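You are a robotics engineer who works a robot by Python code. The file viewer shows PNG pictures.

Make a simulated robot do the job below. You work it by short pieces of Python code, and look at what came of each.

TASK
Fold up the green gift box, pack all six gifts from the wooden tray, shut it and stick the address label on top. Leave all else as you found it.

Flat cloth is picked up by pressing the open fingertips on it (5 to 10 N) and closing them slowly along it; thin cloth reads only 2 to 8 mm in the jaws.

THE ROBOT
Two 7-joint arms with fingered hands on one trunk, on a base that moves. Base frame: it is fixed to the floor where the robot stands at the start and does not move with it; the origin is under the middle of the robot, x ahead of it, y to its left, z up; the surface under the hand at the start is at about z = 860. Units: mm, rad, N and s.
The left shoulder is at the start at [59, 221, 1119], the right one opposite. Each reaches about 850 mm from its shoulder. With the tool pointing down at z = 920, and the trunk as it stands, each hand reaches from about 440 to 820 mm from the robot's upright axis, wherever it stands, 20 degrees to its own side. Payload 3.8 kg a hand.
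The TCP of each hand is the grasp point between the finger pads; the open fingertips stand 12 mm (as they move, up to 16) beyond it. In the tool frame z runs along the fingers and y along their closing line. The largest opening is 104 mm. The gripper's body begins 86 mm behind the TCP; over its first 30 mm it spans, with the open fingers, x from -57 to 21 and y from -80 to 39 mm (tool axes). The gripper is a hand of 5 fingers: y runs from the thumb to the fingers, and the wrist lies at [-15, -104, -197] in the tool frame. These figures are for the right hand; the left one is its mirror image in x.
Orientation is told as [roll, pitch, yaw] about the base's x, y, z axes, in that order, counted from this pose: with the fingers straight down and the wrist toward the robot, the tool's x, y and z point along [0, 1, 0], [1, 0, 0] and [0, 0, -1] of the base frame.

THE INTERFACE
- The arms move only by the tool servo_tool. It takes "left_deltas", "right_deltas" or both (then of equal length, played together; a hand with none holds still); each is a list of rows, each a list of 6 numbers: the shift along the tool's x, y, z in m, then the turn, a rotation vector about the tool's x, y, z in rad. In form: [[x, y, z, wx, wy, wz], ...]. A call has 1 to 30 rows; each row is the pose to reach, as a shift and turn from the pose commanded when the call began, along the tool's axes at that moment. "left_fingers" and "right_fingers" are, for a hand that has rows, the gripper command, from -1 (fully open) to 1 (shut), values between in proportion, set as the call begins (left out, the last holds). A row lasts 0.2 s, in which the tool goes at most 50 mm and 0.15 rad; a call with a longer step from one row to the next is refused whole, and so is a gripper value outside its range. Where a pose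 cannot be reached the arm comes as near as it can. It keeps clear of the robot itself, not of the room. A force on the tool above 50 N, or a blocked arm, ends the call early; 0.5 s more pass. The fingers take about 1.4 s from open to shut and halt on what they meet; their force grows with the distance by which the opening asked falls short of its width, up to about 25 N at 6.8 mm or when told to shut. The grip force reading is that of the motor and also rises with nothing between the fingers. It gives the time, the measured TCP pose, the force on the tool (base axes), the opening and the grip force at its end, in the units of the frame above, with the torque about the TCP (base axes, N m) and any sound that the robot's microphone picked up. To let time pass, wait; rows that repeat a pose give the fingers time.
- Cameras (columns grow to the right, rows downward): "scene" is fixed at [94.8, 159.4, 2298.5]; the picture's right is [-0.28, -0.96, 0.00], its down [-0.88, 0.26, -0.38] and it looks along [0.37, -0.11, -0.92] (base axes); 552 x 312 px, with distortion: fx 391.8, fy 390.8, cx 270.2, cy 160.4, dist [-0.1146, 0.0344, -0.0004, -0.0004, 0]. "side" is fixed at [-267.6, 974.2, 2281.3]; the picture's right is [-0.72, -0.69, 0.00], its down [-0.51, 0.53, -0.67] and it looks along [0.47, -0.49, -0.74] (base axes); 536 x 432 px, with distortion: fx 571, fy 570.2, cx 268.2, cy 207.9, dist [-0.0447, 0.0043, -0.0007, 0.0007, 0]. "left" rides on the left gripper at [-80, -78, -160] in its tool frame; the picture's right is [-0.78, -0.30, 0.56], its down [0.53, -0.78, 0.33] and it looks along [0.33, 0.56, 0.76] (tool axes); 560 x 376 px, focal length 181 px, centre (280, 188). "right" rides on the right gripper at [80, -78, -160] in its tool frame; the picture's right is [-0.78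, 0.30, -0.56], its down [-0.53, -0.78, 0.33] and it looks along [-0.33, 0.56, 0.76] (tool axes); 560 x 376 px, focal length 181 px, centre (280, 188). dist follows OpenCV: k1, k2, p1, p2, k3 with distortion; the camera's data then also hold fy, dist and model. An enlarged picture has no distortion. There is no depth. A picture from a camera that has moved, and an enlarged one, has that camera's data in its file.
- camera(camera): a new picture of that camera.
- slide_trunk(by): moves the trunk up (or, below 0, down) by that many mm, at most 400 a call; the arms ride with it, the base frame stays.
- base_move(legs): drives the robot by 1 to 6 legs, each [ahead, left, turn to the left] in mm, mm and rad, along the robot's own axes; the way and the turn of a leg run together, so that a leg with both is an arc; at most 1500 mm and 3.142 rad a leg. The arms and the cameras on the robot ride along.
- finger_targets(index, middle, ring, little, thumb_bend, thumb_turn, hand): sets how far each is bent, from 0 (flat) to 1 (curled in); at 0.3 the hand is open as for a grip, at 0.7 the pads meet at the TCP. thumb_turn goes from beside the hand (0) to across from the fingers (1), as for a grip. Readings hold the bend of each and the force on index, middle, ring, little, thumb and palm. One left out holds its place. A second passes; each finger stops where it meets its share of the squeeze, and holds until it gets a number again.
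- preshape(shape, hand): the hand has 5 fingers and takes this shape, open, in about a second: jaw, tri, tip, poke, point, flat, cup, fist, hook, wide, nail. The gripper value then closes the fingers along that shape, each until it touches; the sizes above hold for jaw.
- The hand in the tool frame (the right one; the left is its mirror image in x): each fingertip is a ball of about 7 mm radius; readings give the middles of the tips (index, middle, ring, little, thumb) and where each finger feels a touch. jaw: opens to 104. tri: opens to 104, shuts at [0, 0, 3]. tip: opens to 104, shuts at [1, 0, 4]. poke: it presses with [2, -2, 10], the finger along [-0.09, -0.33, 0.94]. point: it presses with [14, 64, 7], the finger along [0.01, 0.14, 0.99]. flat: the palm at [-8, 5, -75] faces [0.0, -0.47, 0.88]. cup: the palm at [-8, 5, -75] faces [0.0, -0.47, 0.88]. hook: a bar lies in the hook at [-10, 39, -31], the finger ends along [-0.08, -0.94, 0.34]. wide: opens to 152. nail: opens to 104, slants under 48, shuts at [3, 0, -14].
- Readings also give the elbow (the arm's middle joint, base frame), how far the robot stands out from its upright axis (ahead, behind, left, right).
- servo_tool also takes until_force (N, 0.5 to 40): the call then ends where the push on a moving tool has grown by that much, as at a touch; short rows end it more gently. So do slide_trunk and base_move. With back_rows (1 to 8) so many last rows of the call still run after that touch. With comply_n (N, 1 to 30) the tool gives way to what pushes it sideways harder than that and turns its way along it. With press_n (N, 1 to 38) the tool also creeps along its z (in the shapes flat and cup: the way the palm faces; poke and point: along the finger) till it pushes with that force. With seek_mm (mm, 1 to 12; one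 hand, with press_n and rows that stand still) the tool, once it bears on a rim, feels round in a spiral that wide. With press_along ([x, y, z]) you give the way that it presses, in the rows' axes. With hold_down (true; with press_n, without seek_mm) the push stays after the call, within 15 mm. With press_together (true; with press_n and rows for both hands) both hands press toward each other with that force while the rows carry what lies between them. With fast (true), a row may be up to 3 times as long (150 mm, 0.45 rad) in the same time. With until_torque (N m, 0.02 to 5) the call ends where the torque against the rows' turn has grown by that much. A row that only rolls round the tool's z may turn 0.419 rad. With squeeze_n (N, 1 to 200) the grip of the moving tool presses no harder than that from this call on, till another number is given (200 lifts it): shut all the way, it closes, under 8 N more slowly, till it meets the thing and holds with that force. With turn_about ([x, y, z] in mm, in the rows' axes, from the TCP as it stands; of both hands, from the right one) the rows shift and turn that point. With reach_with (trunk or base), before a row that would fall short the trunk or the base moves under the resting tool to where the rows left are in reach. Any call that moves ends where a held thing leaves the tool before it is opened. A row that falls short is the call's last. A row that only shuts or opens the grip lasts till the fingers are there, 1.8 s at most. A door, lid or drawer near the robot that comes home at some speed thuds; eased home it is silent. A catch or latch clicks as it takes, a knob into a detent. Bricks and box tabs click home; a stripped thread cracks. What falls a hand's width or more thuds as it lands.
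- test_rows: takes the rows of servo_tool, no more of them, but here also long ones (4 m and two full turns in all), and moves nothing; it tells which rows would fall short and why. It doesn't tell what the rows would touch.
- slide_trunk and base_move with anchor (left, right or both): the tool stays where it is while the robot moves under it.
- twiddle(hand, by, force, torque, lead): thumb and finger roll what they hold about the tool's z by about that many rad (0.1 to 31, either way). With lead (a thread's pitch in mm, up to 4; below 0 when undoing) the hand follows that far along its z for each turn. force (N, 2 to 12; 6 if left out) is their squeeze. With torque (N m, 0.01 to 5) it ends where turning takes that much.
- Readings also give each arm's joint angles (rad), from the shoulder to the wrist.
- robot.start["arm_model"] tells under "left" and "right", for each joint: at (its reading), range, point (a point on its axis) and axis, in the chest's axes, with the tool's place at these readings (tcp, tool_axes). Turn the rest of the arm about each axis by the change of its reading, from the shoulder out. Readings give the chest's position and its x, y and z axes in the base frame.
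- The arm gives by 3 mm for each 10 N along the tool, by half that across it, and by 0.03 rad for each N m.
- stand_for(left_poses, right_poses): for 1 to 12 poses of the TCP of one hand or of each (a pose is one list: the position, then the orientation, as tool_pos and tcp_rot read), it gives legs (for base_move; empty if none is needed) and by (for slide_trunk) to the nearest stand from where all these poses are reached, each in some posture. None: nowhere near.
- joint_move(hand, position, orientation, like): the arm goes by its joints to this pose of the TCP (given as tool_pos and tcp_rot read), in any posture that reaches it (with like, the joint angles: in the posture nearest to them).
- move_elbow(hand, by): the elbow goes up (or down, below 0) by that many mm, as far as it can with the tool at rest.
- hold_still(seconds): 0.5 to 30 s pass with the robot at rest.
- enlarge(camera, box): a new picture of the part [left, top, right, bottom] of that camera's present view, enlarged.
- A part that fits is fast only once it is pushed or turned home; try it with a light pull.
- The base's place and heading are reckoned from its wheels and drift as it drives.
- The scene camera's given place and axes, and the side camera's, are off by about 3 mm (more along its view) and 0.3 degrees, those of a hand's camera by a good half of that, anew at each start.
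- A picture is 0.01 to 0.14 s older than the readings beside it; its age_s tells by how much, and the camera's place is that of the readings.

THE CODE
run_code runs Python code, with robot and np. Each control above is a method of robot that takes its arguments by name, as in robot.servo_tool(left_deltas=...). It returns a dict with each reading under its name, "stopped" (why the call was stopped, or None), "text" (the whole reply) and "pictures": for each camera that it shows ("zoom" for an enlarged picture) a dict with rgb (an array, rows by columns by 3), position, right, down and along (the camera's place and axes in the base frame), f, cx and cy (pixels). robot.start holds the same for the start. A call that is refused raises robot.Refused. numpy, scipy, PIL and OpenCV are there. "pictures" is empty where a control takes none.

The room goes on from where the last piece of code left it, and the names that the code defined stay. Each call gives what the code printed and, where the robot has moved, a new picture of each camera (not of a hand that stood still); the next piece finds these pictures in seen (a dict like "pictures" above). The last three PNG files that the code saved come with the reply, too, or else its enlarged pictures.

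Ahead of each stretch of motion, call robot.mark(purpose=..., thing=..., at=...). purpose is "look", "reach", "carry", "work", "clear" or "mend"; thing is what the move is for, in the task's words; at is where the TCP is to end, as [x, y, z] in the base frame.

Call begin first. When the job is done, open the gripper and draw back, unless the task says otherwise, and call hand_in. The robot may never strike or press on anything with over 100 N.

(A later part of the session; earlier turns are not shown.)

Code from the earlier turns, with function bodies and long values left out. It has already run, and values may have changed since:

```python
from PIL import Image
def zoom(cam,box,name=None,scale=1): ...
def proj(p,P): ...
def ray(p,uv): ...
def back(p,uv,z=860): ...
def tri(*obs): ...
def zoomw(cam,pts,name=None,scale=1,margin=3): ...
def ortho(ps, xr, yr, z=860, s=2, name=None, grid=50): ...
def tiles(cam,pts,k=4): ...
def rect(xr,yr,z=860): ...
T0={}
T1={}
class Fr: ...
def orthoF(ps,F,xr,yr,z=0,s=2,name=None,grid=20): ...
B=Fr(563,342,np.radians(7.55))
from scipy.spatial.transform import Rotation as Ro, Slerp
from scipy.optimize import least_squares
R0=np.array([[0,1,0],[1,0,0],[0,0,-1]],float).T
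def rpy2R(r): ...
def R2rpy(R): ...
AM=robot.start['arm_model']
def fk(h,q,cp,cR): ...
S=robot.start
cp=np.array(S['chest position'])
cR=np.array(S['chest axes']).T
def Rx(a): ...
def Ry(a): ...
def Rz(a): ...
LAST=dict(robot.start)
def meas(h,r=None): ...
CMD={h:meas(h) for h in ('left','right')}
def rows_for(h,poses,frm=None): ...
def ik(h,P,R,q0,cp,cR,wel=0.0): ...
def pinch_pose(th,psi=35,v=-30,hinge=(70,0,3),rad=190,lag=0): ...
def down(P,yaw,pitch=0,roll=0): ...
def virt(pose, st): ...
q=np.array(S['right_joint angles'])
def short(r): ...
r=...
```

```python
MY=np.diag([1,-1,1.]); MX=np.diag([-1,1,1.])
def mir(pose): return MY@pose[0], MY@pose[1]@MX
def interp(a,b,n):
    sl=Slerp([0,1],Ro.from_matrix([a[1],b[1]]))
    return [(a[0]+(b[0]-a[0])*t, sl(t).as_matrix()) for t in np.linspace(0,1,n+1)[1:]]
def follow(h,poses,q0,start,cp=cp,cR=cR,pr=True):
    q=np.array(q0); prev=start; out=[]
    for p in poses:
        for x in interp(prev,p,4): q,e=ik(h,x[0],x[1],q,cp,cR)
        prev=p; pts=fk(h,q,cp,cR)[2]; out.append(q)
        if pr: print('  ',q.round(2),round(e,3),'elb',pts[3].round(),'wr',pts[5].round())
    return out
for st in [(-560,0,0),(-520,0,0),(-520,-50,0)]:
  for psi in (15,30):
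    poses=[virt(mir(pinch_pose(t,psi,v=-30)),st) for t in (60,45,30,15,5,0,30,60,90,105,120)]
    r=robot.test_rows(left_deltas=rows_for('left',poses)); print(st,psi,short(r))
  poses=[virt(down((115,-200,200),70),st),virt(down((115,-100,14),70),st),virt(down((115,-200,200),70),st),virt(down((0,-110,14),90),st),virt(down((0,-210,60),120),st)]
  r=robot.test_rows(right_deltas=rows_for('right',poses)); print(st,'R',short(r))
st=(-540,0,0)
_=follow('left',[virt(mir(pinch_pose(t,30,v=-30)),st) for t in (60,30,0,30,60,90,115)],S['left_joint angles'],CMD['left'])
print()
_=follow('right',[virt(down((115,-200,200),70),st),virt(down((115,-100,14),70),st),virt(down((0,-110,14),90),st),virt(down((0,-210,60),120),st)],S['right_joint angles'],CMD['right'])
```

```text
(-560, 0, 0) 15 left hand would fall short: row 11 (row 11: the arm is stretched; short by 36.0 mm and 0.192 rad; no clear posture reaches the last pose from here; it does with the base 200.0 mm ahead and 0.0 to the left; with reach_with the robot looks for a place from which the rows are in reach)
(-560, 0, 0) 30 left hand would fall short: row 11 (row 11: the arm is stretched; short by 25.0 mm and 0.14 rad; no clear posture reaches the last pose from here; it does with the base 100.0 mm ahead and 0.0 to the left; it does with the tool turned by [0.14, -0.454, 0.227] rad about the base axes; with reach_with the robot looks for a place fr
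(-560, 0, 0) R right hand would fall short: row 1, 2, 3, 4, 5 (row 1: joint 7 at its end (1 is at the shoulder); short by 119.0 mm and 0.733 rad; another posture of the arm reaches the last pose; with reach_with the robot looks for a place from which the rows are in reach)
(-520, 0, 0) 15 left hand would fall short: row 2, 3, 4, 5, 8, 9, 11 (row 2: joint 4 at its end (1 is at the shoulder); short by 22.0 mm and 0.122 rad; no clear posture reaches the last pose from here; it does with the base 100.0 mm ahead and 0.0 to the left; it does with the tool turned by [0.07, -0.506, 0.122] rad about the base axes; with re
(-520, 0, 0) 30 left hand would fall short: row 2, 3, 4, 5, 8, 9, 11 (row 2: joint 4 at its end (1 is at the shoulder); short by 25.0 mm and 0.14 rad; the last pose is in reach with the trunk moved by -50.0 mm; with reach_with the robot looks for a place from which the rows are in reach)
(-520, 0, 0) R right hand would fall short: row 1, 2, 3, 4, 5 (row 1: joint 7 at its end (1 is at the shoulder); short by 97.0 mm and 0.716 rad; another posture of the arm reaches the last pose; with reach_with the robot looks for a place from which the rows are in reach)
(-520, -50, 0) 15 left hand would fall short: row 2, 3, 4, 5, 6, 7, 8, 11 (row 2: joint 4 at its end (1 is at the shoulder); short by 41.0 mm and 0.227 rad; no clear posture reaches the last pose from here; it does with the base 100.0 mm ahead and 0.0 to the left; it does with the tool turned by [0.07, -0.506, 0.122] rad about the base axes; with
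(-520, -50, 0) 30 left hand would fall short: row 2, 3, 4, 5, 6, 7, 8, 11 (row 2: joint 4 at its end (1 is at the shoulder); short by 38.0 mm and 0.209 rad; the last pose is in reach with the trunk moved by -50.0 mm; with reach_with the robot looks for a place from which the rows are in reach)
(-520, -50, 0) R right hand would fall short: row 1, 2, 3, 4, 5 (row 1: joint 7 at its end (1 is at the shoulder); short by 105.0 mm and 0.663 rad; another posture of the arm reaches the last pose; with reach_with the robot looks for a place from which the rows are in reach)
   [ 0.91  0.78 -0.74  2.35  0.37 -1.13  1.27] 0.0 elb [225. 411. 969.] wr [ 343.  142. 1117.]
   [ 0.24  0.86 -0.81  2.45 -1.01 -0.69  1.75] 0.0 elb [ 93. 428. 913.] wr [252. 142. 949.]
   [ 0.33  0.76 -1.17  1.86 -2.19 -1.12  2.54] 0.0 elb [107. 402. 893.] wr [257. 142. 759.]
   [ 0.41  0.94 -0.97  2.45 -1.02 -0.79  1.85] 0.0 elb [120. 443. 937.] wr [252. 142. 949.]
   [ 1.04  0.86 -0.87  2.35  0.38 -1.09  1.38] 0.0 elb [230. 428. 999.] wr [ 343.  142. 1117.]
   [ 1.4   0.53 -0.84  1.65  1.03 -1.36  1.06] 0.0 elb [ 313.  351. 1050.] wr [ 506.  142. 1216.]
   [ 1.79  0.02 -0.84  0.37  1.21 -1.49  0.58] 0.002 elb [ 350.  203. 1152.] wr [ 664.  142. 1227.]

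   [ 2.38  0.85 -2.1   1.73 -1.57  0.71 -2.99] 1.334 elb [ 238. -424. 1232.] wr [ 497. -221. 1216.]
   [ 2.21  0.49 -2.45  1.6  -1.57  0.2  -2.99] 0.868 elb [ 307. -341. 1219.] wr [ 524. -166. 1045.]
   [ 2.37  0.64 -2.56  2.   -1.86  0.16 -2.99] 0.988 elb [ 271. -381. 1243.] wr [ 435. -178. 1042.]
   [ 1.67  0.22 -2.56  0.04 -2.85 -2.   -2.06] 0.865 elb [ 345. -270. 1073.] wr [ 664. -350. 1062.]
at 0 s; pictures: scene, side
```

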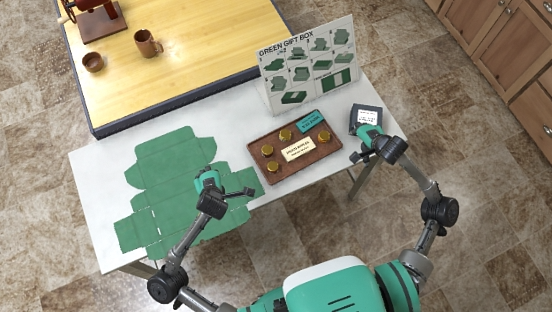

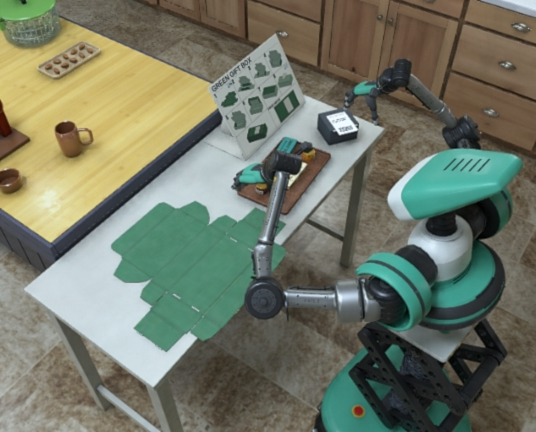

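```python
def rb(psi):
    s,c=np.sin(np.radians(psi)),np.cos(np.radians(psi))
    return np.array([[-s,c,0],[0,0,1],[c,s,0]]).T
def at(P,R,off): return np.array(P,float)-R@np.array(off,float), R
th=(0,-27,3); ix=(-14,106,-19)
Rs=[at((-60,-10,120),Ry(70)@rb(25),th),at((-165,-10,-5),Ry(35)@rb(25),th),at((-122,-10,-10),Ry(35)@rb(25),th),at((-112,-10,30),Ry(60)@rb(25),th),at((-52,-10,45),Ry(90)@rb(25),th),at((-150,-10,110),Ry(90)@rb(25),th),down((-20,-20,14),20,15)]
Ls=[down((0,105,100),-90),down((0,105,14),-90),down((0,150,120),-90),at((100,220,50),down((0,0,0),-90,25)[1],ix),at((105,118,45),down((0,0,0),-90,25)[1],ix),at((80,118,70),down((0,0,0),-92,25)[1],ix),at((18,118,95),down((0,0,0),-100,25)[1],ix),at((20,190,35),down((0,0,0),-100,15)[1],ix),at((-120,195,-10),down((0,0,0),-55,15)[1],ix),down((-60,140,50),-90)]
for st in [(-540,0,0),(-515,0,0)]:
  for dz in (0,60):
    f=lambda p:(virt(p,st)[0]-[0,0,dz],virt(p,st)[1])
    print(st,dz,'R',short(robot.test_rows(left_deltas=rows_for('left',[f(mir(p)) for p in Rs]))))
    print(st,dz,'L',short(robot.test_rows(left_deltas=rows_for('left',[f(p) for p in Ls]))))
st=(-530,0,0)
_=follow('left',[virt(mir(p),st) for p in Rs],S['left_joint angles'],CMD['left']); print()
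_=follow('left',[virt(p,st) for p in Ls],S['left_joint angles'],CMD['left'])
```

```text
(-540, 0, 0) 0 R every row is in reach
(-540, 0, 0) 0 L left hand would fall short: row 4, 5, 6 (row 4: the arm is stretched; short by 58.0 mm and 0.122 rad; another posture of the arm reaches the last pose; with reach_with the robot looks for a place from which the rows are in reach)
(-540, 0, 0) 60 R every row is in reach
(-540, 0, 0) 60 L left hand would fall short: row 4, 5, 6, 7, 8 (row 4: the arm is stretched; short by 70.0 mm and 0.14 rad; another posture of the arm reaches the last pose; with reach_with the robot looks for a place from which the rows are in reach)
(-515, 0, 0) 0 R left hand would fall short: row 2, 3 (row 2: joint 4 at its end (1 is at the shoulder); short by 120.0 mm and 0.454 rad; another posture of the arm reaches the last pose; with reach_with the robot looks for a place from which the rows are in reach)
(-515, 0, 0) 0 L left hand would fall short: row 4, 5 (row 4: the arm is stretched; short by 32.0 mm and 0.052 rad; another posture of the arm reaches the last pose; with reach_with the robot looks for a place from which the rows are in reach)
(-515, 0, 0) 60 R every row is in reach
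(-515, 0, 0) 60 L left hand would fall short: row 4, 5 (row 4: the arm is stretched; short by 45.0 mm and 0.087 rad; another posture of the arm reaches the last pose; with reach_with the robot looks for a place from which the rows are in reach)
   [ 1.03  0.71 -0.89  2.33  0.43 -1.34  1.33] 0.0 elb [250. 393. 978.] wr [ 337.  108. 1118.]
   [ 0.5   0.9  -1.43  2.41 -1.23 -1.12  1.88] 0.0 elb [129. 432. 927.] wr [177. 108. 892.]
   [ 0.58  0.87 -1.37  2.32 -1.14 -1.05  1.92] 0.0 elb [146. 426. 928.] wr [220. 108. 887.]
   [ 0.82  0.87 -1.2   2.48 -0.19 -1.17  1.6 ] 0.0 elb [193. 427. 959.] wr [ 263.  108. 1003.]
   [ 1.1   0.71 -1.01  2.1   0.73 -1.28  1.34] 0.0 elb [259. 391. 989.] wr [ 401.  108. 1080.]
   [ 1.16  0.76 -0.93  2.44  0.82 -1.55  1.53] 0.0 elb [ 259.  404. 1007.] wr [ 303.  108. 1145.]
   [ 1.17  0.73 -1.25  2.14  0.41 -1.22  1.04] 0.0 elb [263. 394. 997.] wr [ 372.   86. 1038.]

   [ 1.23  0.57 -0.7   1.53  1.57 -1.64 -0.79] 0.0 elb [ 292.  364. 1013.] wr [ 545.  209. 1157.]
   [ 1.08  0.59 -0.74  1.53  1.5  -1.51 -0.89] 0.0 elb [271. 368. 980.] wr [ 545.  209. 1071.]
   [ 1.25  0.65 -0.65  1.52  1.63 -1.7  -0.84] 0.0 elb [ 284.  384. 1024.] wr [ 545.  254. 1177.]
   [ 1.43  0.47 -0.57  0.19  1.69 -1.71 -1.89] 0.319 elb [ 321.  339. 1061.] wr [616. 471. 996.]
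   [ 1.43  0.31 -0.55  0.19  1.67 -1.64 -1.81] 0.132 elb [ 335.  296. 1055.] wr [645. 380. 983.]
   [ 1.42  0.34 -0.54  0.27  1.67 -1.73 -1.76] 0.001 elb [ 333.  304. 1055.] wr [ 648.  383. 1003.]
   [ 1.18  0.5  -0.48  0.83  1.77 -1.82 -1.53] 0.0 elb [ 296.  348. 1001.] wr [ 623.  375. 1028.]
   [ 1.28  0.54 -0.57  0.6   1.63 -1.86 -1.76] 0.0 elb [ 301.  357. 1024.] wr [ 622.  431. 1013.]
   [-0.39  0.68  0.49  2.19  1.54 -1.21 -0.96] 0.0 elb [-35. 415. 919.] wr [291. 416. 968.]
   [ 0.84  0.61 -0.4   1.82  1.44 -1.74 -0.8 ] 0.0 elb [233. 378. 943.] wr [ 485.  244. 1107.]
at 0 s; pictures: scene, side
```

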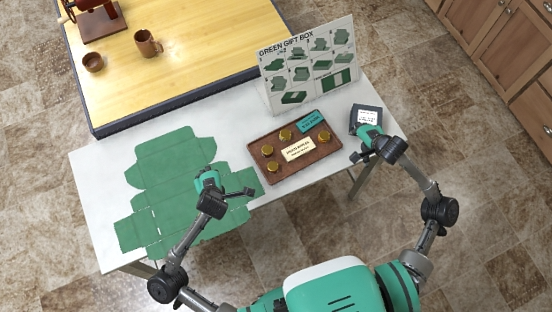

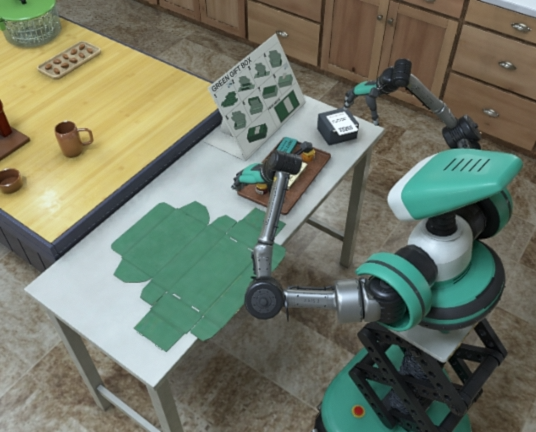

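```python
def upd(r,resync=()):
    global LAST
    for k,v in r.items():
        if k!='pictures': LAST[k]=v
    for h in resync: CMD[h]=meas(h)
    return r
def rep(r=None,hands=('left','right'),F=None):
    r=r or LAST; F=F or B
    s=f"t={r.get('t')} stopped={r.get('stopped')}"
    for l in r['text'].split('\n'):
        if not any(l.startswith(k) for k in ('t:','left_','right_','trunk travel','robot x','stands out','chest ')): s+=' | '+l
    print(s)
    for h in hands:
        P,R=meas(h); 
        print(' ',h,'box',F.l(P).round(1),'err',(F.R.T@(P-CMD[h][0])).round(1),round(np.degrees(Ro.from_matrix(CMD[h][1].T@R).magnitude()),1),'F',(F.R.T@np.array(LAST[h+'_ft_force'])).round(1),'w',LAST[h+'_grip_width'],'ff',LAST[h+'_finger forces'],'q',np.round(LAST[h+'_joint angles'],2))
def tips(h,F=None):
    P,R=meas(h); return (F or B).l(np.array(LAST[h+'_fingertips'])@R.T+P)
def W(pose,F=None):
    F=F or B; return F.w(pose[0]),F.R@pose[1]
pc=robot.start['pictures']
print('corner',B.l(back(pc['side'],(152,387))).round(), B.l(back(pc['side'],(25,290))).round())
robot.mark(purpose='reach',thing='green gift box',at=[530,540,1150])
r=upd(robot.base_move(legs=[[30,332,0.0]]),('left','right')); print(r['text'])
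```

```text
corner [-105.  386.    0.] [418. 391.   0.]
t: 2.6
left_tool_pos: [528.1, 543.4, 1149.3]
left_tcp_rot: [-0.003, 0.002, 0.006]
left_ft_force: [0.7, -0.1, 0.0]
left_ft_torque: [-0.01, 0.03, 0.01]
left_grip_width: 103.7
left_grip_force: 0.1
left_shape: jaw
left_bend: [0.3, 0.3, 0.3, 0.3, 0.3, 0.97]
left_finger forces: [0.1, 0.0, 0.0, 0.0, 0.0, 0.0]
left_fingertips: [[-5.9, 58.3, 2.9], [11.1, 59.1, 3.9], [28.4, 60.3, -0.1], [43.0, 56.4, -19.3], [-0.5, -59.3, 2.0]]
left_joint angles: [1.6, 0.808, -0.668, 1.918, 1.145, -1.969, 0.782]
left_elbow: [302.7, 753.5, 1110.7]
right_tool_pos: [543.5, 74.4, 1152.2]
right_tcp_rot: [-0.002, 0.002, 0.007]
right_ft_force: [0.2, 0.0, -0.2]
right_ft_torque: [-0.03, 0.03, 0.0]
right_grip_width: 103.6
right_grip_force: 0.1
right_shape: jaw
right_bend: [0.3, 0.3, 0.3, 0.3, 0.3, 0.97]
right_finger forces: [0.1, 0.0, 0.0, 0.0, 0.0, 0.1]
right_fingertips: [[6.4, 58.3, 3.1], [-10.9, 59.1, 4.0], [-28.0, 58.6, 0.4], [-42.8, 56.5, -18.6], [-0.3, -59.5, 1.8]]
right_joint angles: [1.599, 0.935, -0.661, 1.854, -1.946, 1.89, -2.492]
right_elbow: [282.1, -110.6, 1114.5]
trunk travel left (down, up): [-200.0, 256.0]
robot x, y, heading: [30.3, 333.8, 0.004]
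stands out: [588.0, 334.0, 501.0, 524.0]
chest position: [51.2, 333.0, 1125.8]
chest axes: [[0.985, 0.0074, -0.1723], [-0.0077, 1.0, -0.0011], [0.1723, 0.0024, 0.985]]
at 3 s; pictures: scene, right, left, side
```

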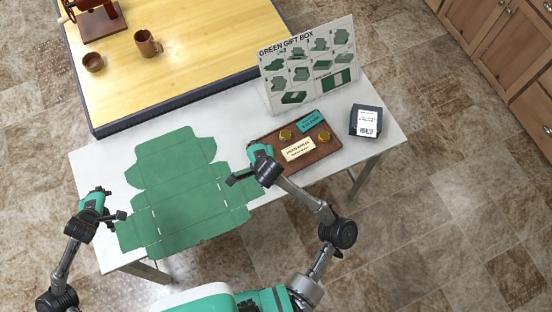

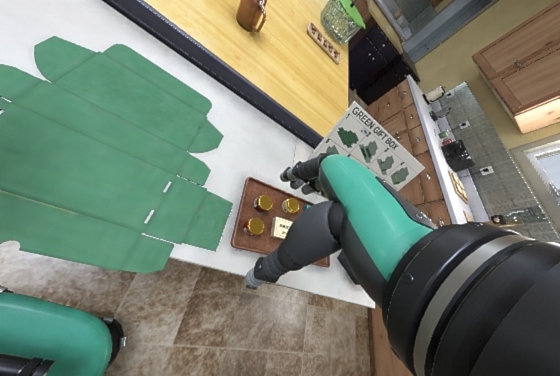

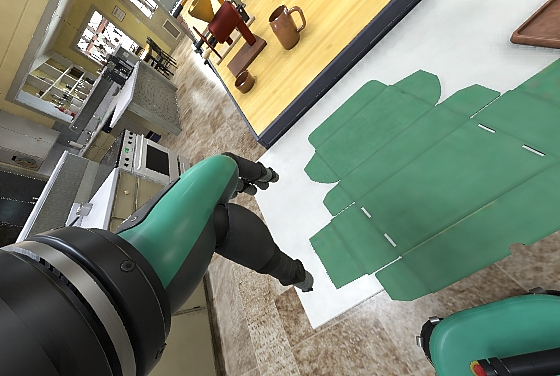

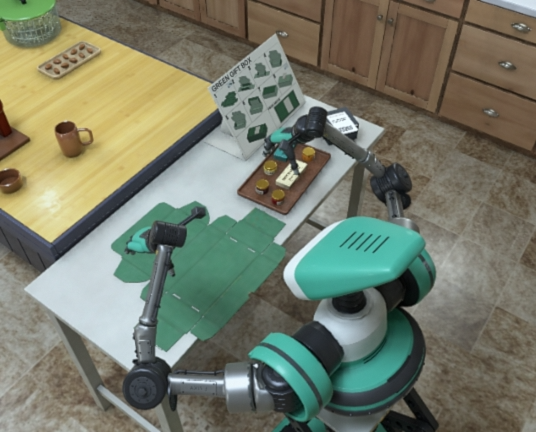

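```python
half=[(-141,0),(-141,138),(-139,138),(-136.5,178),(-123,202.5),(-76,202.5),(-71,202.5),(-71,212.5),(-67,212.5),(-63.5,288.5),(63.5,288.5),(67,212.5),(71,212.5),(71,202.5),(123,202.5),(136.5,178),(139,138),(142.5,134),(146,145),(153,156),(165,167.5),(180,179),(200,191.7),(247,191.7),(269,130),(275.5,130),(275.5,125),(320,125),(330,122),(337,115),(340,105),(340,0)]
OUT=np.array(half+[(u,-v) for u,v in half[-2:0:-1]],float)
from scipy import ndimage as ndi
def edgefit(ps,F,z=3,s=2,skip=None):
    xr=(-170,370);yr=(-320,320)
    im=orthoF(ps,F,xr,yr,z=z,s=s,grid=0).astype(float)
    g=ndi.gaussian_filter((im[...,1]-im[...,0])/(im.sum(2)+30),1)
    A=[];b=[]
    for i in range(len(OUT)):
        p,q=OUT[i],OUT[(i+1)%len(OUT)]; L=np.linalg.norm(q-p)
        if L<30: continue
        t=(q-p)/L; n=np.array([-t[1],t[0]])
        for a in np.arange(8,L-8,5):
            c=p+a*t; d=np.arange(-10,10,0.25); X=c+d[:,None]*n
            rc=[(xr[1]-X[:,0])*s,(yr[1]-X[:,1])*s]
            v=ndi.map_coordinates(g,rc,order=1); br=ndi.map_coordinates(im.sum(2),rc,order=1)
            if v[:8].min()<0.09 or v[-8:].max()>0.04 or br.min()<60: continue
            k=np.argmax(v<(v[:8].mean()+v[-8:].mean())/2)
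            A.append([n[0],n[1],-c[1]*n[0]+c[0]*n[1],c@n/1000,1]); b.append(d[k])
    A=np.array(A);b=np.array(b)
    r=least_squares(lambda x:np.r_[A@x-b,0.3*x[4]],np.zeros(5),loss='soft_l1',f_scale=0.4)
    return r.x.round(4),len(b),np.median(np.abs(r.fun)).round(2)
TT={}
for c in ('scene','side','left','right'):
    TT[c]=tiles(c,B.w(rect((-160,360),(-310,310),0)),4)
    print(c,'now',edgefit(TT[c],B))
for c in ('scene','side','left'): print(c,'start',edgefit(T0[c],B))
T1['scene2']=tiles('scene',rect((450,950),(-600,100)),5)
T1['side2']=tiles('side',rect((550,850),(-600,100)),5)
T1['right2']=tiles('right',rect((550,850),(-200,100)),5)
orthoF(TT['left'],B,(-160,360),(-310,310),z=3,s=1.6,name='a.png')
orthoF(TT['right'],B,(-160,360),(-310,310),z=3,s=1.6,name='b.png')
LBs=zoom('scene',[335,95,405,145],'c.png',2)
```

```text
scene now (array([ 1.5853e+00, -2.2890e+00,  2.0000e-04,  3.1305e+00, -4.6570e-01]), 261, np.float64(0.32))
side now (array([-3.2062e+00,  1.5622e+00,  7.0000e-04, -1.3700e-01, -3.8590e-01]), 242, np.float64(0.28))
left now (array([-0.8604, -0.6219,  0.0076,  5.9723, -0.8379]), 211, np.float64(0.4))
right now (array([ 0.1778,  2.133 ,  0.0041, -0.6258, -0.6081]), 185, np.float64(0.33))
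scene start (array([ 1.5772e+00, -2.2997e+00,  2.0000e-04,  2.7067e+00, -3.3390e-01]), 259, np.float64(0.27))
side start (array([-3.2991e+00,  1.5831e+00,  1.0000e-03,  3.1290e-01, -4.4400e-01]), 235, np.float64(0.25))
left start (array([-1.2682e+00,  2.5820e-01,  3.6000e-03,  5.6688e+00, -7.4700e-01]), 222, np.float64(0.34))
at 3 s; pictures: a.png, b.png, c.png
```

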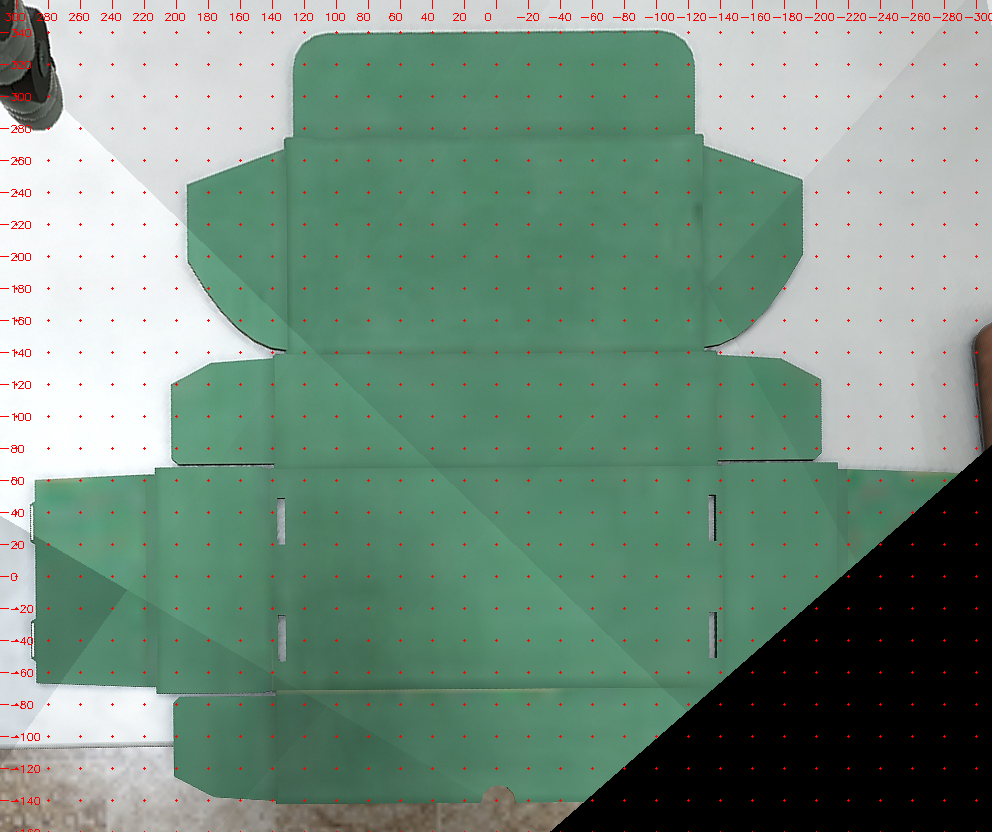

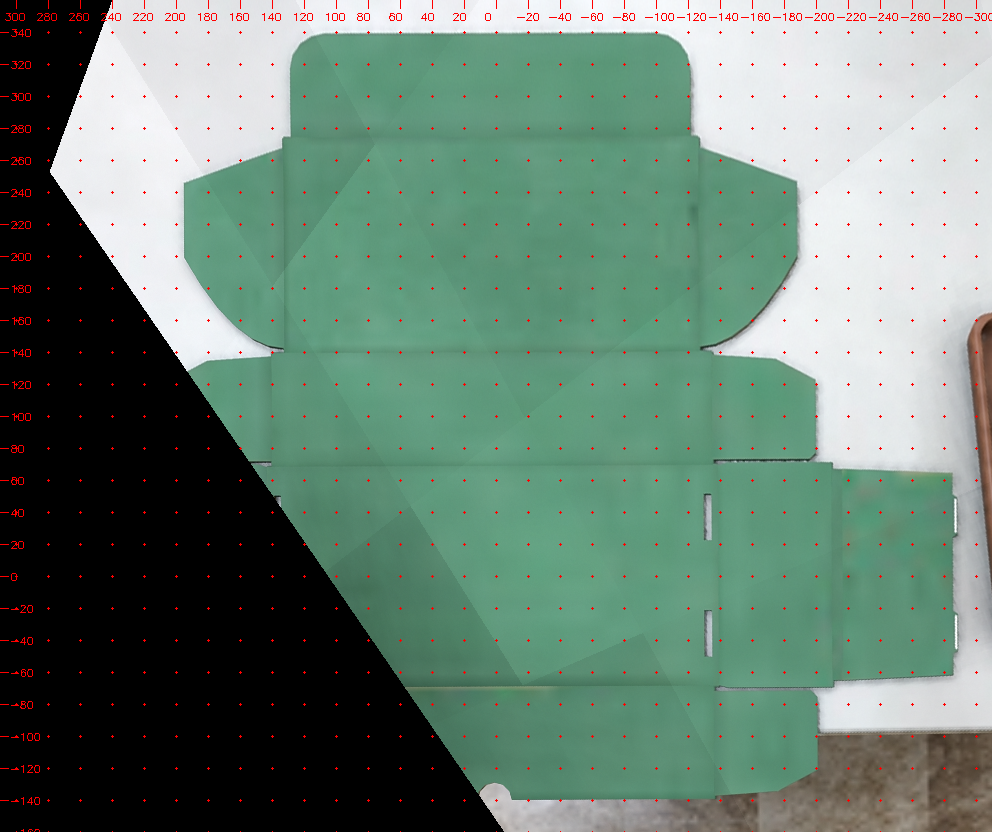

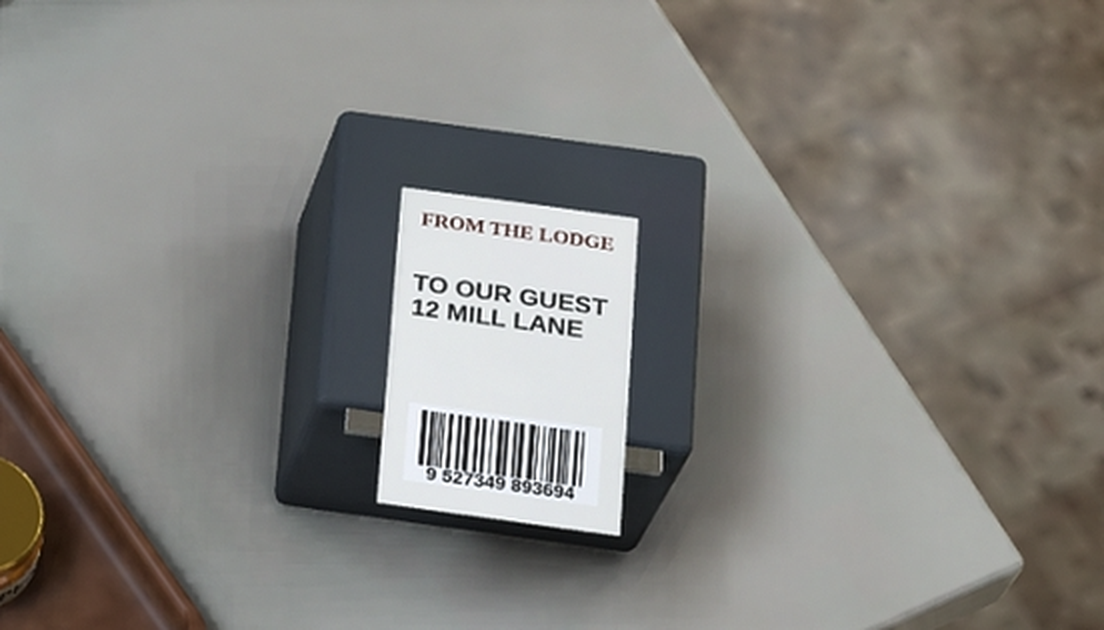

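```python
B0=B
def sub(F,x): o=F.w([x[0],x[1],0]); return Fr(o[0],o[1],F.a+x[2],F.o[2])
B=sub(B0,(-0.3,0.8,0.0055))
SEENF={'scene':sub(B0,(1.6,-2.3,0.0002)),'side':sub(B0,(-3.2,1.6,0.0007))}
FIX={c:(B.R@SEENF[c].R.T, B.o-B.R@SEENF[c].R.T@SEENF[c].o) for c in SEENF}
def fix(cam,p):
    if cam in FIX:
        R,t=FIX[cam]; p=dict(p); p['position']=R@p['position']+t
        for k in ('right','down','along'): p[k]=R@p[k]
    return p
def cam(c): return fix(c,robot.camera(camera=c)['pictures'][c])
def zoom(c,box,name=None,scale=1):
    r=robot.enlarge(camera=c,box=list(map(int,box))); p=fix(c,r['pictures']['zoom'])
    if name:
        im=Image.fromarray(p['rgb'])
        if scale!=1: im=im.resize((int(im.width*scale),int(im.height*scale)),Image.LANCZOS)
        im.save(name)
    return p
def zoomw(c,pts,name=None,scale=1,margin=3):
    p=cam(c); uv=proj(p,np.array(pts,float)); H,W_=p['rgb'].shape[:2]
    box=[max(0,uv[:,0].min()-margin),max(0,uv[:,1].min()-margin),min(W_,uv[:,0].max()+margin),min(H,uv[:,1].max()+margin)]
    return zoom(c,box,name,scale)
def tiles(c,pts,k=4):
    p=cam(c); uv=proj(p,np.array(pts,float)); H,W_=p['rgb'].shape[:2]
    u0,v0=np.maximum(uv.min(0),0); u1,v1=np.minimum(uv.max(0),[W_,H])
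    w,h=W_/k,H/k; out=[p]
    nu=max(1,int(np.ceil((u1-u0)/(w*0.92)))); nv=max(1,int(np.ceil((v1-v0)/(h*0.92))))
    for a in np.linspace(u0,max(u0,u1-w),nu):
        for b in np.linspace(v0,max(v0,v1-h),nv):
            a=min(a,W_-w); b=min(b,H-h); out.append(zoom(c,[a,b,a+w,b+h]))
    return out
def chest(): return np.array(LAST['chest position']),np.array(LAST['chest axes']).T
pre=W(at((-165,-25,120),Ry(55)@rb(25),th))
qL,e=ik('right',pre[0],pre[1],np.array([1.1,0.85,-1.0,2.3,0.4,-1.3,1.3]),*chest()); print(qL.round(2),e)
q0=np.array(LAST['right_joint angles'])
for t in np.linspace(0,1,9):
    P,R,pts=fk('right',q0+(qL-q0)*t,*chest()); print(B.l(P).round(),B.l(pts[5]).round(),B.l(pts[3]).round())
print('L',B.l(meas('left')[0]))
```

```text
[ 0.9   1.07 -0.85  2.5   0.52 -0.85  1.24] 0.672319489321666
[ -55. -262.  293.] [-161. -264.  490.] [-339. -411.  256.]
[ -54. -142.  283.] [-156. -247.  453.] [-344. -413.  240.]
[-83. -46. 311.] [-155. -230.  415.] [-350. -415.  224.]
[-107.    2.  361.] [-160. -214.  379.] [-357. -417.  210.]
[-99.   6. 398.] [-169. -199.  343.] [-366. -418.  196.]
[-66. -11. 389.] [-183. -184.  310.] [-375. -420.  184.]
[-38. -25. 327.] [-200. -171.  280.] [-386. -421.  172.]
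[-42. -27. 232.] [-222. -158.  253.] [-397. -422.  162.]
[-90. -23. 132.] [-247. -147.  231.] [-409. -423.  153.]
L [ -6.71619073 203.47955276 289.3       ]
at 3 s; pictures: none, as the robot has not moved
```

```python
def robF():
    x,y,a=LAST['robot x, y, heading']; return Fr(x,y,a,0)
def mirW(pose):
    F=robF(); P,R=F.l(pose[0]),F.R.T@pose[1]; P,R=mir((P,R)); return F.w(P),F.R@R
def wrist(h,pose): return pose[0]+pose[1]@np.array([-15 if h=='right' else 15,-104,-197])
def shoulder(h):
    cp,cR=chest(); return cp+cR@np.array(AM[h]['point'][1])
for psi,v0 in ((0,15),(10,15),(-10,15)):
    seq=[at((-125,v0,120),Ry(80)@rb(psi),th),at((-156,v0,40),Ry(70)@rb(psi),th),at((-156,v0,-10),Ry(45)@rb(psi),th),at((-122,v0,-10),Ry(35)@rb(psi),th),at((-112,v0,30),Ry(60)@rb(psi),th),at((-52,v0,45),Ry(90)@rb(psi),th),at((-150,v0,90),Ry(90)@rb(psi),th)]
    seq=[W(p) for p in seq]
    print(psi,[int(np.linalg.norm(wrist('right',p)-shoulder('right'))) for p in seq],short(robot.test_rows(left_deltas=rows_for('left',[mirW(p) for p in seq]))))
```

```text
0 [312, 265, 285, 320, 289, 403, 318] every row is in reach
10 [295, 248, 272, 308, 275, 391, 301] left hand would fall short: row 3 (row 3: joint 4 at its end (1 is at the shoulder); short by 42.0 mm and 0.436 rad; another posture of the arm reaches the last pose; with reach_with the robot looks for a place from which the rows are in reach)
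-10 [332, 288, 307, 339, 310, 419, 337] every row is in reach
at 3 s; pictures: scene, side
```

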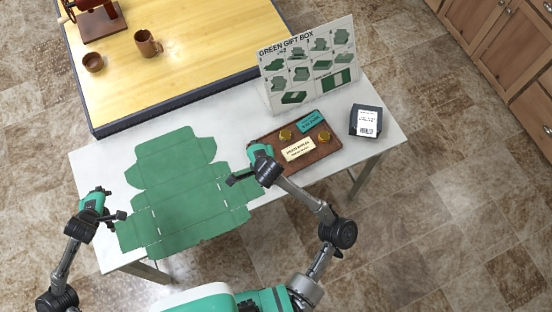

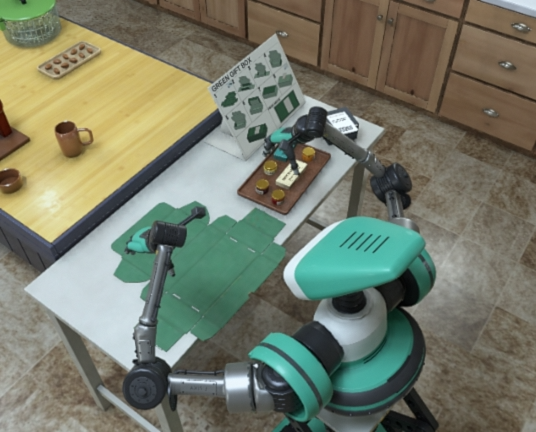

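```python
pre=W(at((-125,15,120),Ry(80)@rb(0),th))
qL,e=ik('right',pre[0],pre[1],np.array([1.1,0.6,-0.9,2.3,0.4,-1.4,1.3]),*chest()); print(qL.round(2),e)
q0=np.array(LAST['right_joint angles'])
for t in np.linspace(0,1,6):
    P,R,pts=fk('right',q0+(qL-q0)*t,*chest()); print(B.l(P).round(),B.l(pts[5]).round(),B.l(pts[3]).round())
if e<0.01:
    robot.mark(purpose='reach',thing='green gift box',at=pre[0].round().tolist())
    r=robot.joint_move(hand='right',position=pre[0].tolist(),orientation=R2rpy(pre[1]).tolist(),like=qL.tolist()); upd(r); CMD['right']=pre; rep(r)
```

```text
[ 1.29  0.42 -1.06  2.29  0.54 -1.92  1.21] 0.0001985051080959507
[ -55. -262.  293.] [-161. -264.  490.] [-339. -411.  256.]
[-61. -13. 358.] [-146. -201.  446.] [-314. -392.  238.]
[-101.   56.  500.] [-148. -140.  403.] [-293. -370.  217.]
[-19.  13. 501.] [-165.  -85.  363.] [-276. -346.  195.]
[ 21.  16. 315.] [-195.  -38.  330.] [-264. -319.  173.]
[-99.  15. 128.] [-236.    0.  304.] [-256. -291.  150.]
t=8.3 stopped=None
  left box [ -5.6 202.4 287.9] err [ 1.2 -1.1 -1.4] 0.1 F [0.2 0.5 0.5] w 103.7 ff [0.0, 0.1, 0.0, 0.1, 0.0, 0.1] q [ 1.6   0.81 -0.67  1.92  1.15 -1.97  0.78]
  right box [-98.5  15.1 128. ] err [0.5 0.1 0.4] 0.3 F [-0.8 -0.5  1.7] w 103.9 ff [0.0, 0.1, 0.0, 0.0, 0.0, 0.0] q [ 1.31  0.43 -1.08  2.29  0.56 -1.91  1.23]
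at 8 s; pictures: scene, right, side
```

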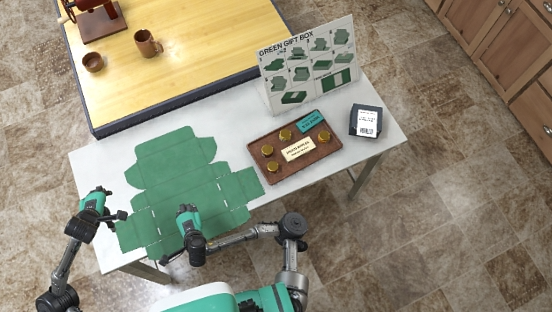

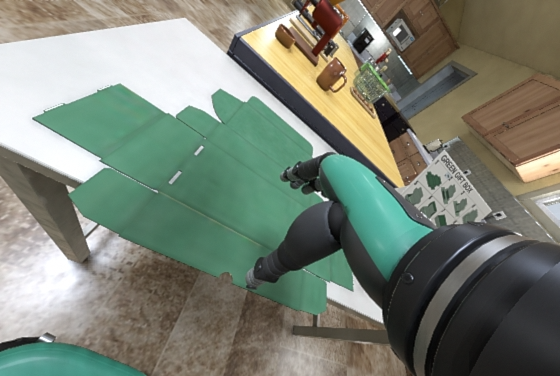

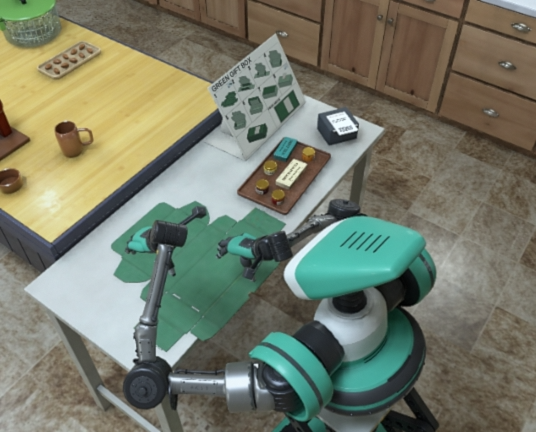

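```python
from scipy.interpolate import PchipInterpolator, CubicSpline
def dense(start,wps,vmax,wmax,smooth=True):
    K=[start]+list(wps)
    d=[max(np.linalg.norm(b[0]-a[0])/vmax,Ro.from_matrix(a[1].T@b[1]).magnitude()/wmax,1e-3) for a,b in zip(K,K[1:])]
    s=np.r_[0,np.cumsum(d)]
    Rm=K[len(K)//2][1]
    X=np.array([np.r_[P,Ro.from_matrix(Rm.T@R).as_rotvec()] for P,R in K])
    f=PchipInterpolator(s,X) if smooth and len(K)>2 else (lambda t:np.array([np.interp(t,s,X[:,i]) for i in range(6)]).T)
    t=np.linspace(0,s[-1],400); Y=f(t)
    Rr=Ro.from_rotvec(Y[:,3:])
    ds=np.maximum(np.linalg.norm(np.diff(Y[:,:3],axis=0),axis=1)/vmax,(Rr[:-1].inv()*Rr[1:]).magnitude()/wmax)+1e-9
    return np.r_[0,np.cumsum(ds)],Y,Rm
def ease(n,on=True):
    w=np.ones(n)
    if on and n>=4: w[0]=0.55; w[-1]=0.4; w[-2]=0.8
    return np.cumsum(w)/w.sum(),w.sum()
def plan(paths,vmax=40,wmax=0.13,n=None,smooth=True,eas=True):
    D={h:dense(CMD[h],w,vmax,wmax,smooth) for h,w in paths.items()}
    L=max(d[0][-1] for d in D.values()); m=1
    while ease(m,eas)[1]<L: m+=1
    m=max(m,n or 1); out={}
    for h,(s,Y,Rm) in D.items():
        t=ease(m,eas)[0]*s[-1]; Z=np.array([np.interp(t,s,Y[:,i]) for i in range(6)]).T
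        out[h]=[(z[:3],Rm@Ro.from_rotvec(z[3:]).as_matrix()) for z in Z]
    return out
def test(pl):
    n=len(next(iter(pl.values()))); idx=np.unique(np.linspace(0,n-1,min(n,30)).round().astype(int))
    r=robot.test_rows(**{h+'_deltas':rows_for(h,[p[i] for i in idx]) for h,p in pl.items()})
    ok='fall short' not in r['text']
    if not ok: print('TEST',r['text'][:700])
    return ok
def play(pl,fing={},**kw):
    n=len(next(iter(pl.values()))); k=int(np.ceil(n/30)); cuts=np.linspace(0,n,k+1).round().astype(int)
    for a,b in zip(cuts,cuts[1:]):
        args={h+'_deltas':rows_for(h,p[a:b]) for h,p in pl.items()}
        if a==0: args.update({h+'_fingers':float(v) for h,v in fing.items()})
        r=upd(robot.servo_tool(**args,**kw))
        for h,p in pl.items(): CMD[h]=p[b-1]
        if r['stopped'] or 'press_n' in kw or 'comply_n' in kw:
            for h in pl: CMD[h]=meas(h)
            if r['stopped']: break
    return r
def go(paths,fing={},vmax=40,wmax=0.13,n=None,smooth=True,eas=True,check=True,quiet=False,**kw):
    pl=plan(paths,vmax,wmax,n,smooth,eas)
    if check and not test(pl): raise RuntimeError('not reachable')
    r=play(pl,fing,**kw)
    if not quiet: rep(r,hands=tuple(paths))
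    return r
def gv(w): return 1-2*w/104
def mark(p,thing,pose): robot.mark(purpose=p,thing=thing,at=[float(round(x)) for x in pose[0]])
BOX='green gift box'
Lw=[W(down((0,135,120),-75)),W(down((0,110,22),-90))]
Rw=[W(at((-158,15,35),Ry(68)@rb(0),th)),W(at((-158,15,-10),Ry(42)@rb(0),th))]
mark('reach',BOX,Lw[-1])
r=go({'left':Lw,'right':Rw},{'left':gv(20),'right':gv(40)})
print(LAST['left_fingertips'],LAST['left_bend']); print(LAST['right_fingertips'],LAST['right_bend']); print(tips('left').round(1)); print(tips('right').round(1)); print(LAST['right_elbow'],LAST['chest position'])
```

```text
t=11.9 stopped=None | left joints allow a turn about the tool's z of: [2.269, -3.491] | right joints allow a turn about the tool's z of: [1.571, -0.873]
  left box [  1.1 108.4  22.2] err [ 1.1 -1.6  0.2] 0.2 F [-1.4  0.2  0. ] w 19.0 ff [0.0, 0.0, 0.0, 0.0, 0.0, 0.0] q [ 1.1   0.74 -0.83  1.66  1.55 -1.38 -0.74]
  right box [-141.3   14.8   11.3] err [ 0.9 -0.2 -0.8] 0.2 F [-0.  -0.3  0.4] w 39.5 ff [0.0, 0.1, 0.0, 0.0, 0.1, 0.0] q [ 1.11  0.57 -1.88  2.37 -0.74 -1.76  1.62]
[[-6.6, 17.0, 4.6], [11.4, 17.4, 4.2], [27.8, 17.9, 0.3], [42.7, 20.7, -11.8], [0.4, -17.7, 3.3]] [0.62, 0.63, 0.62, 0.62, 0.63, 1.0]
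[[6.2, 27.9, 4.0], [-10.5, 27.6, 4.8], [-26.7, 27.7, 0.1], [-43.3, 30.1, -12.2], [-0.4, -27.1, 2.5]] [0.55, 0.55, 0.54, 0.54, 0.55, 1.0]
[[ -5.5  91.4  17.6]
 [ 12.5  91.   18. ]
 [ 28.9  90.5  22. ]
 [ 43.8  87.6  34.1]
 [  1.6 126.1  18.9]]
[[-119.6   21.    29.3]
 [-119.2    4.3   28.5]
 [-122.7  -11.9   31.7]
 [-130.2  -28.5   41.8]
 [-157.6   14.5  -10.5]]
[297.4, -23.3, 954.8] [49.7, 332.3, 1125.9]
at 12 s; pictures: scene, right, left, side
```

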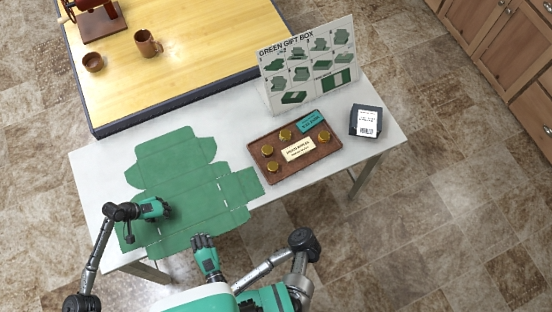

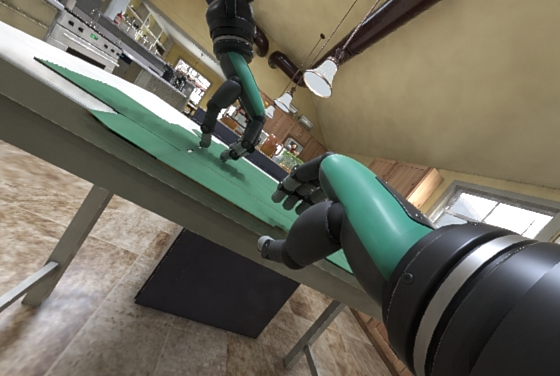

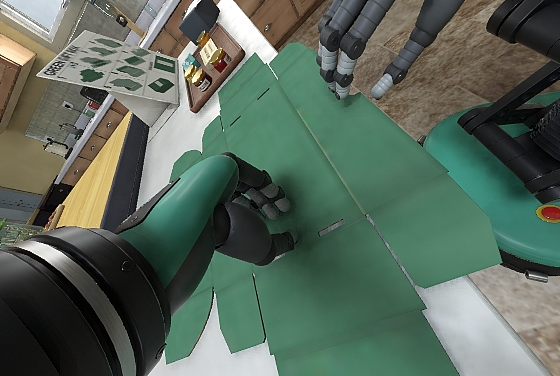

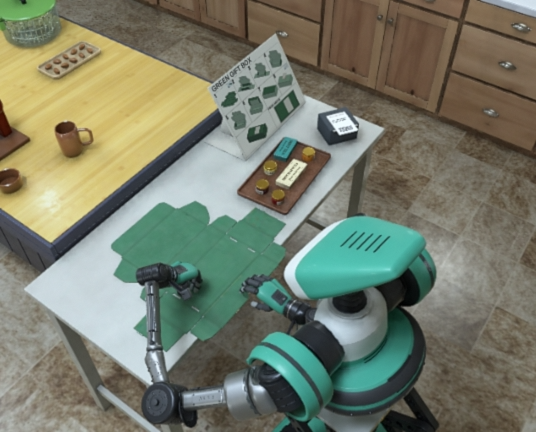

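```python
def sync(*hs):
    for h in hs: CMD[h]=meas(h)
sync('left')
mark('work',BOX,W(down((0,110,14),-90)))
r=upd(robot.servo_tool(left_deltas=[[0,0,0.003,0,0,0]]+[[0,0,0.005,0,0,0]]*5,press_n=8,hold_down=True)); rep(r); print(tips('left').round(1))
zoomw('right',B.w([(-170,15,-30),(-100,15,50),(-100,130,50),(-170,-30,60),(0,110,0)]),'a.png',2)
```

```text
t=13.4 stopped=None | left joints allow a turn about the tool's z of: [2.443, -3.491]
  left box [  1.5 110.4  14.8] err [ 0.4  2.  -7.4] 0.1 F [-0.5  0.9  8.1] w 19.8 ff [1.4, 0.1, 0.1, 0.0, 6.8, 0.0] q [ 1.09  0.74 -0.83  1.66  1.54 -1.37 -0.75]
  right box [-142.8   16.5   11.9] err [-0.6  1.5 -0.2] 0.1 F [ 0.5  0.9 -0.2] w 39.5 ff [0.1, 0.0, 0.1, 0.0, 0.1, 0.1] q [ 1.11  0.57 -1.88  2.37 -0.74 -1.76  1.62]
[[ -5.1  93.4  10.2]
 [ 12.9  93.   10.7]
 [ 29.3  92.4  14.6]
 [ 44.1  89.6  26.8]
 [  2.  128.1  11.5]]
at 13 s; pictures: scene, left, side, a.png
```

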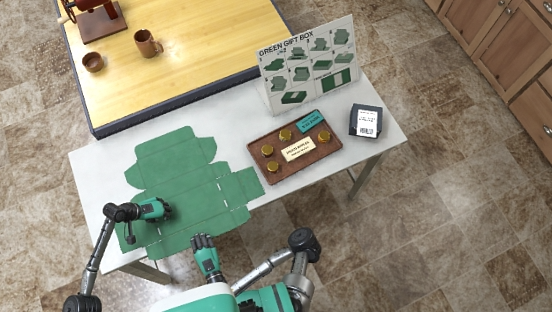

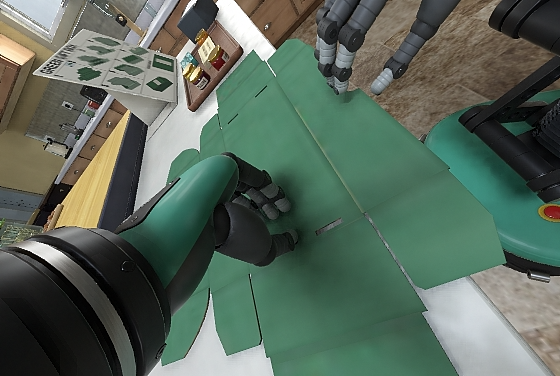

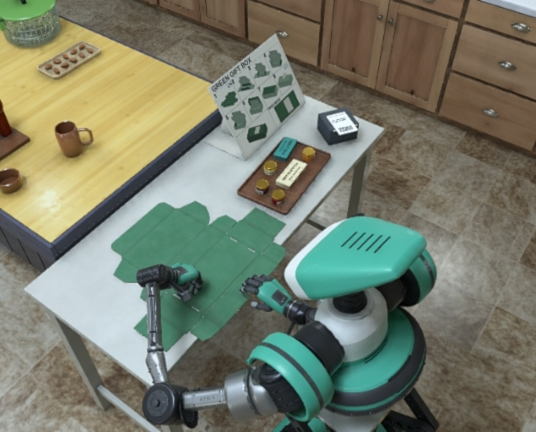

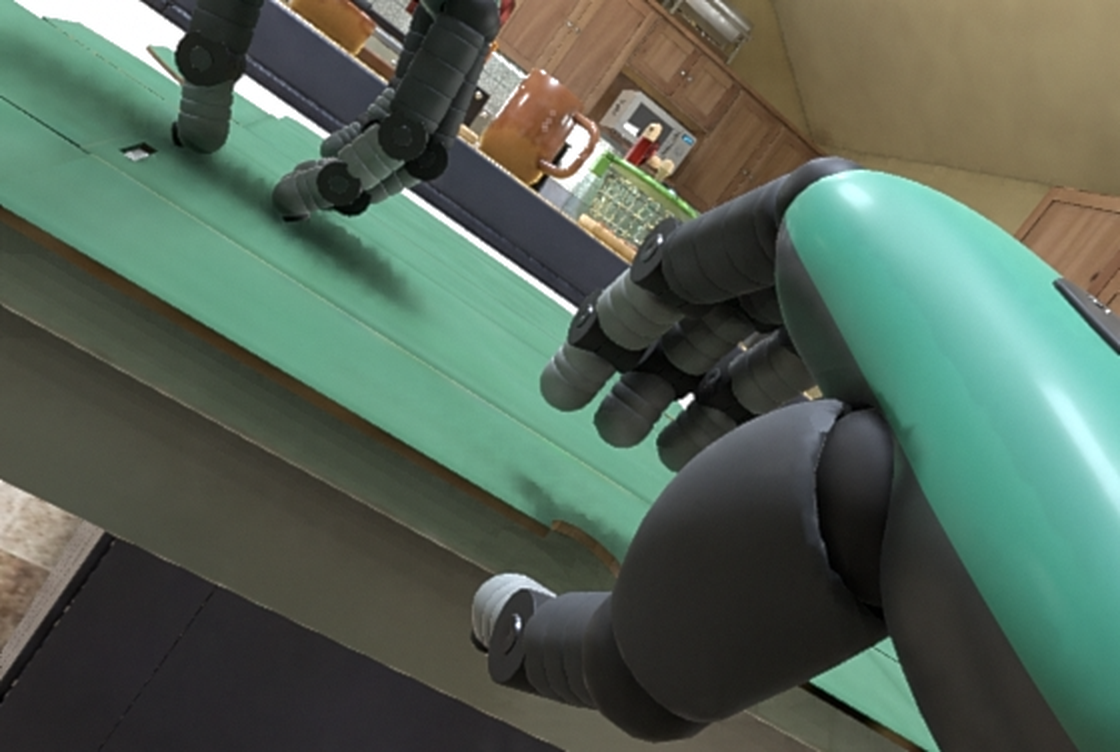

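```python
def fw(t,r=50,u0=-70,v=15,off=8):
    t=np.radians(t); return np.array([u0-r*np.cos(t)-off*np.sin(t),v,3+r*np.sin(t)-off*np.cos(t)])
wp=[W(at((-128,15,-9),Ry(34)@rb(0),th))]+[W(at(fw(t),Ry(34+t*0.52)@rb(0),th)) for t in (10,30,50,70,90,110)]
mark('work','front wall of the green gift box',wp[-1])
r=go({'right':wp},vmax=16,wmax=0.12); print(tips('right').round(1)); print(LAST['left_ft_force'])
def views(F=None,box=((-150,120),(-220,220),(0,100)),cams=('scene','side','left'),sc=2):
    F=F or B; pts=F.w([[a,b,c] for a in box[0] for b in box[1] for c in box[2]]); out={}
    for c,n in zip(cams,('a.png','b.png','c.png')): out[c]=zoomw(c,pts,n,sc)
    return out
V=views()
```

```text
t=16.3 stopped=None | right joints allow a turn about the tool's z of: [2.094, -3.665]
  right box [-34.2  14.2  53.5] err [-0.8 -0.8 -1.7] 0.1 F [-2.5 -2.4 -2.5] w 37.8 ff [0.0, 0.0, 0.0, 0.1, 3.8, 0.1] q [ 1.33  0.42 -1.18  1.94  0.69 -1.66  1.14]
[[ -6.4  20.4  48.9]
 [ -6.7   3.7  48.1]
 [ -6.5 -12.5  52.8]
 [ -3.8 -29.1  65. ]
 [-59.1  15.2  50.6]]
[1.7, 1.3, 4.7]
at 16 s; pictures: scene, right, side, a.png, b.png, c.png
```

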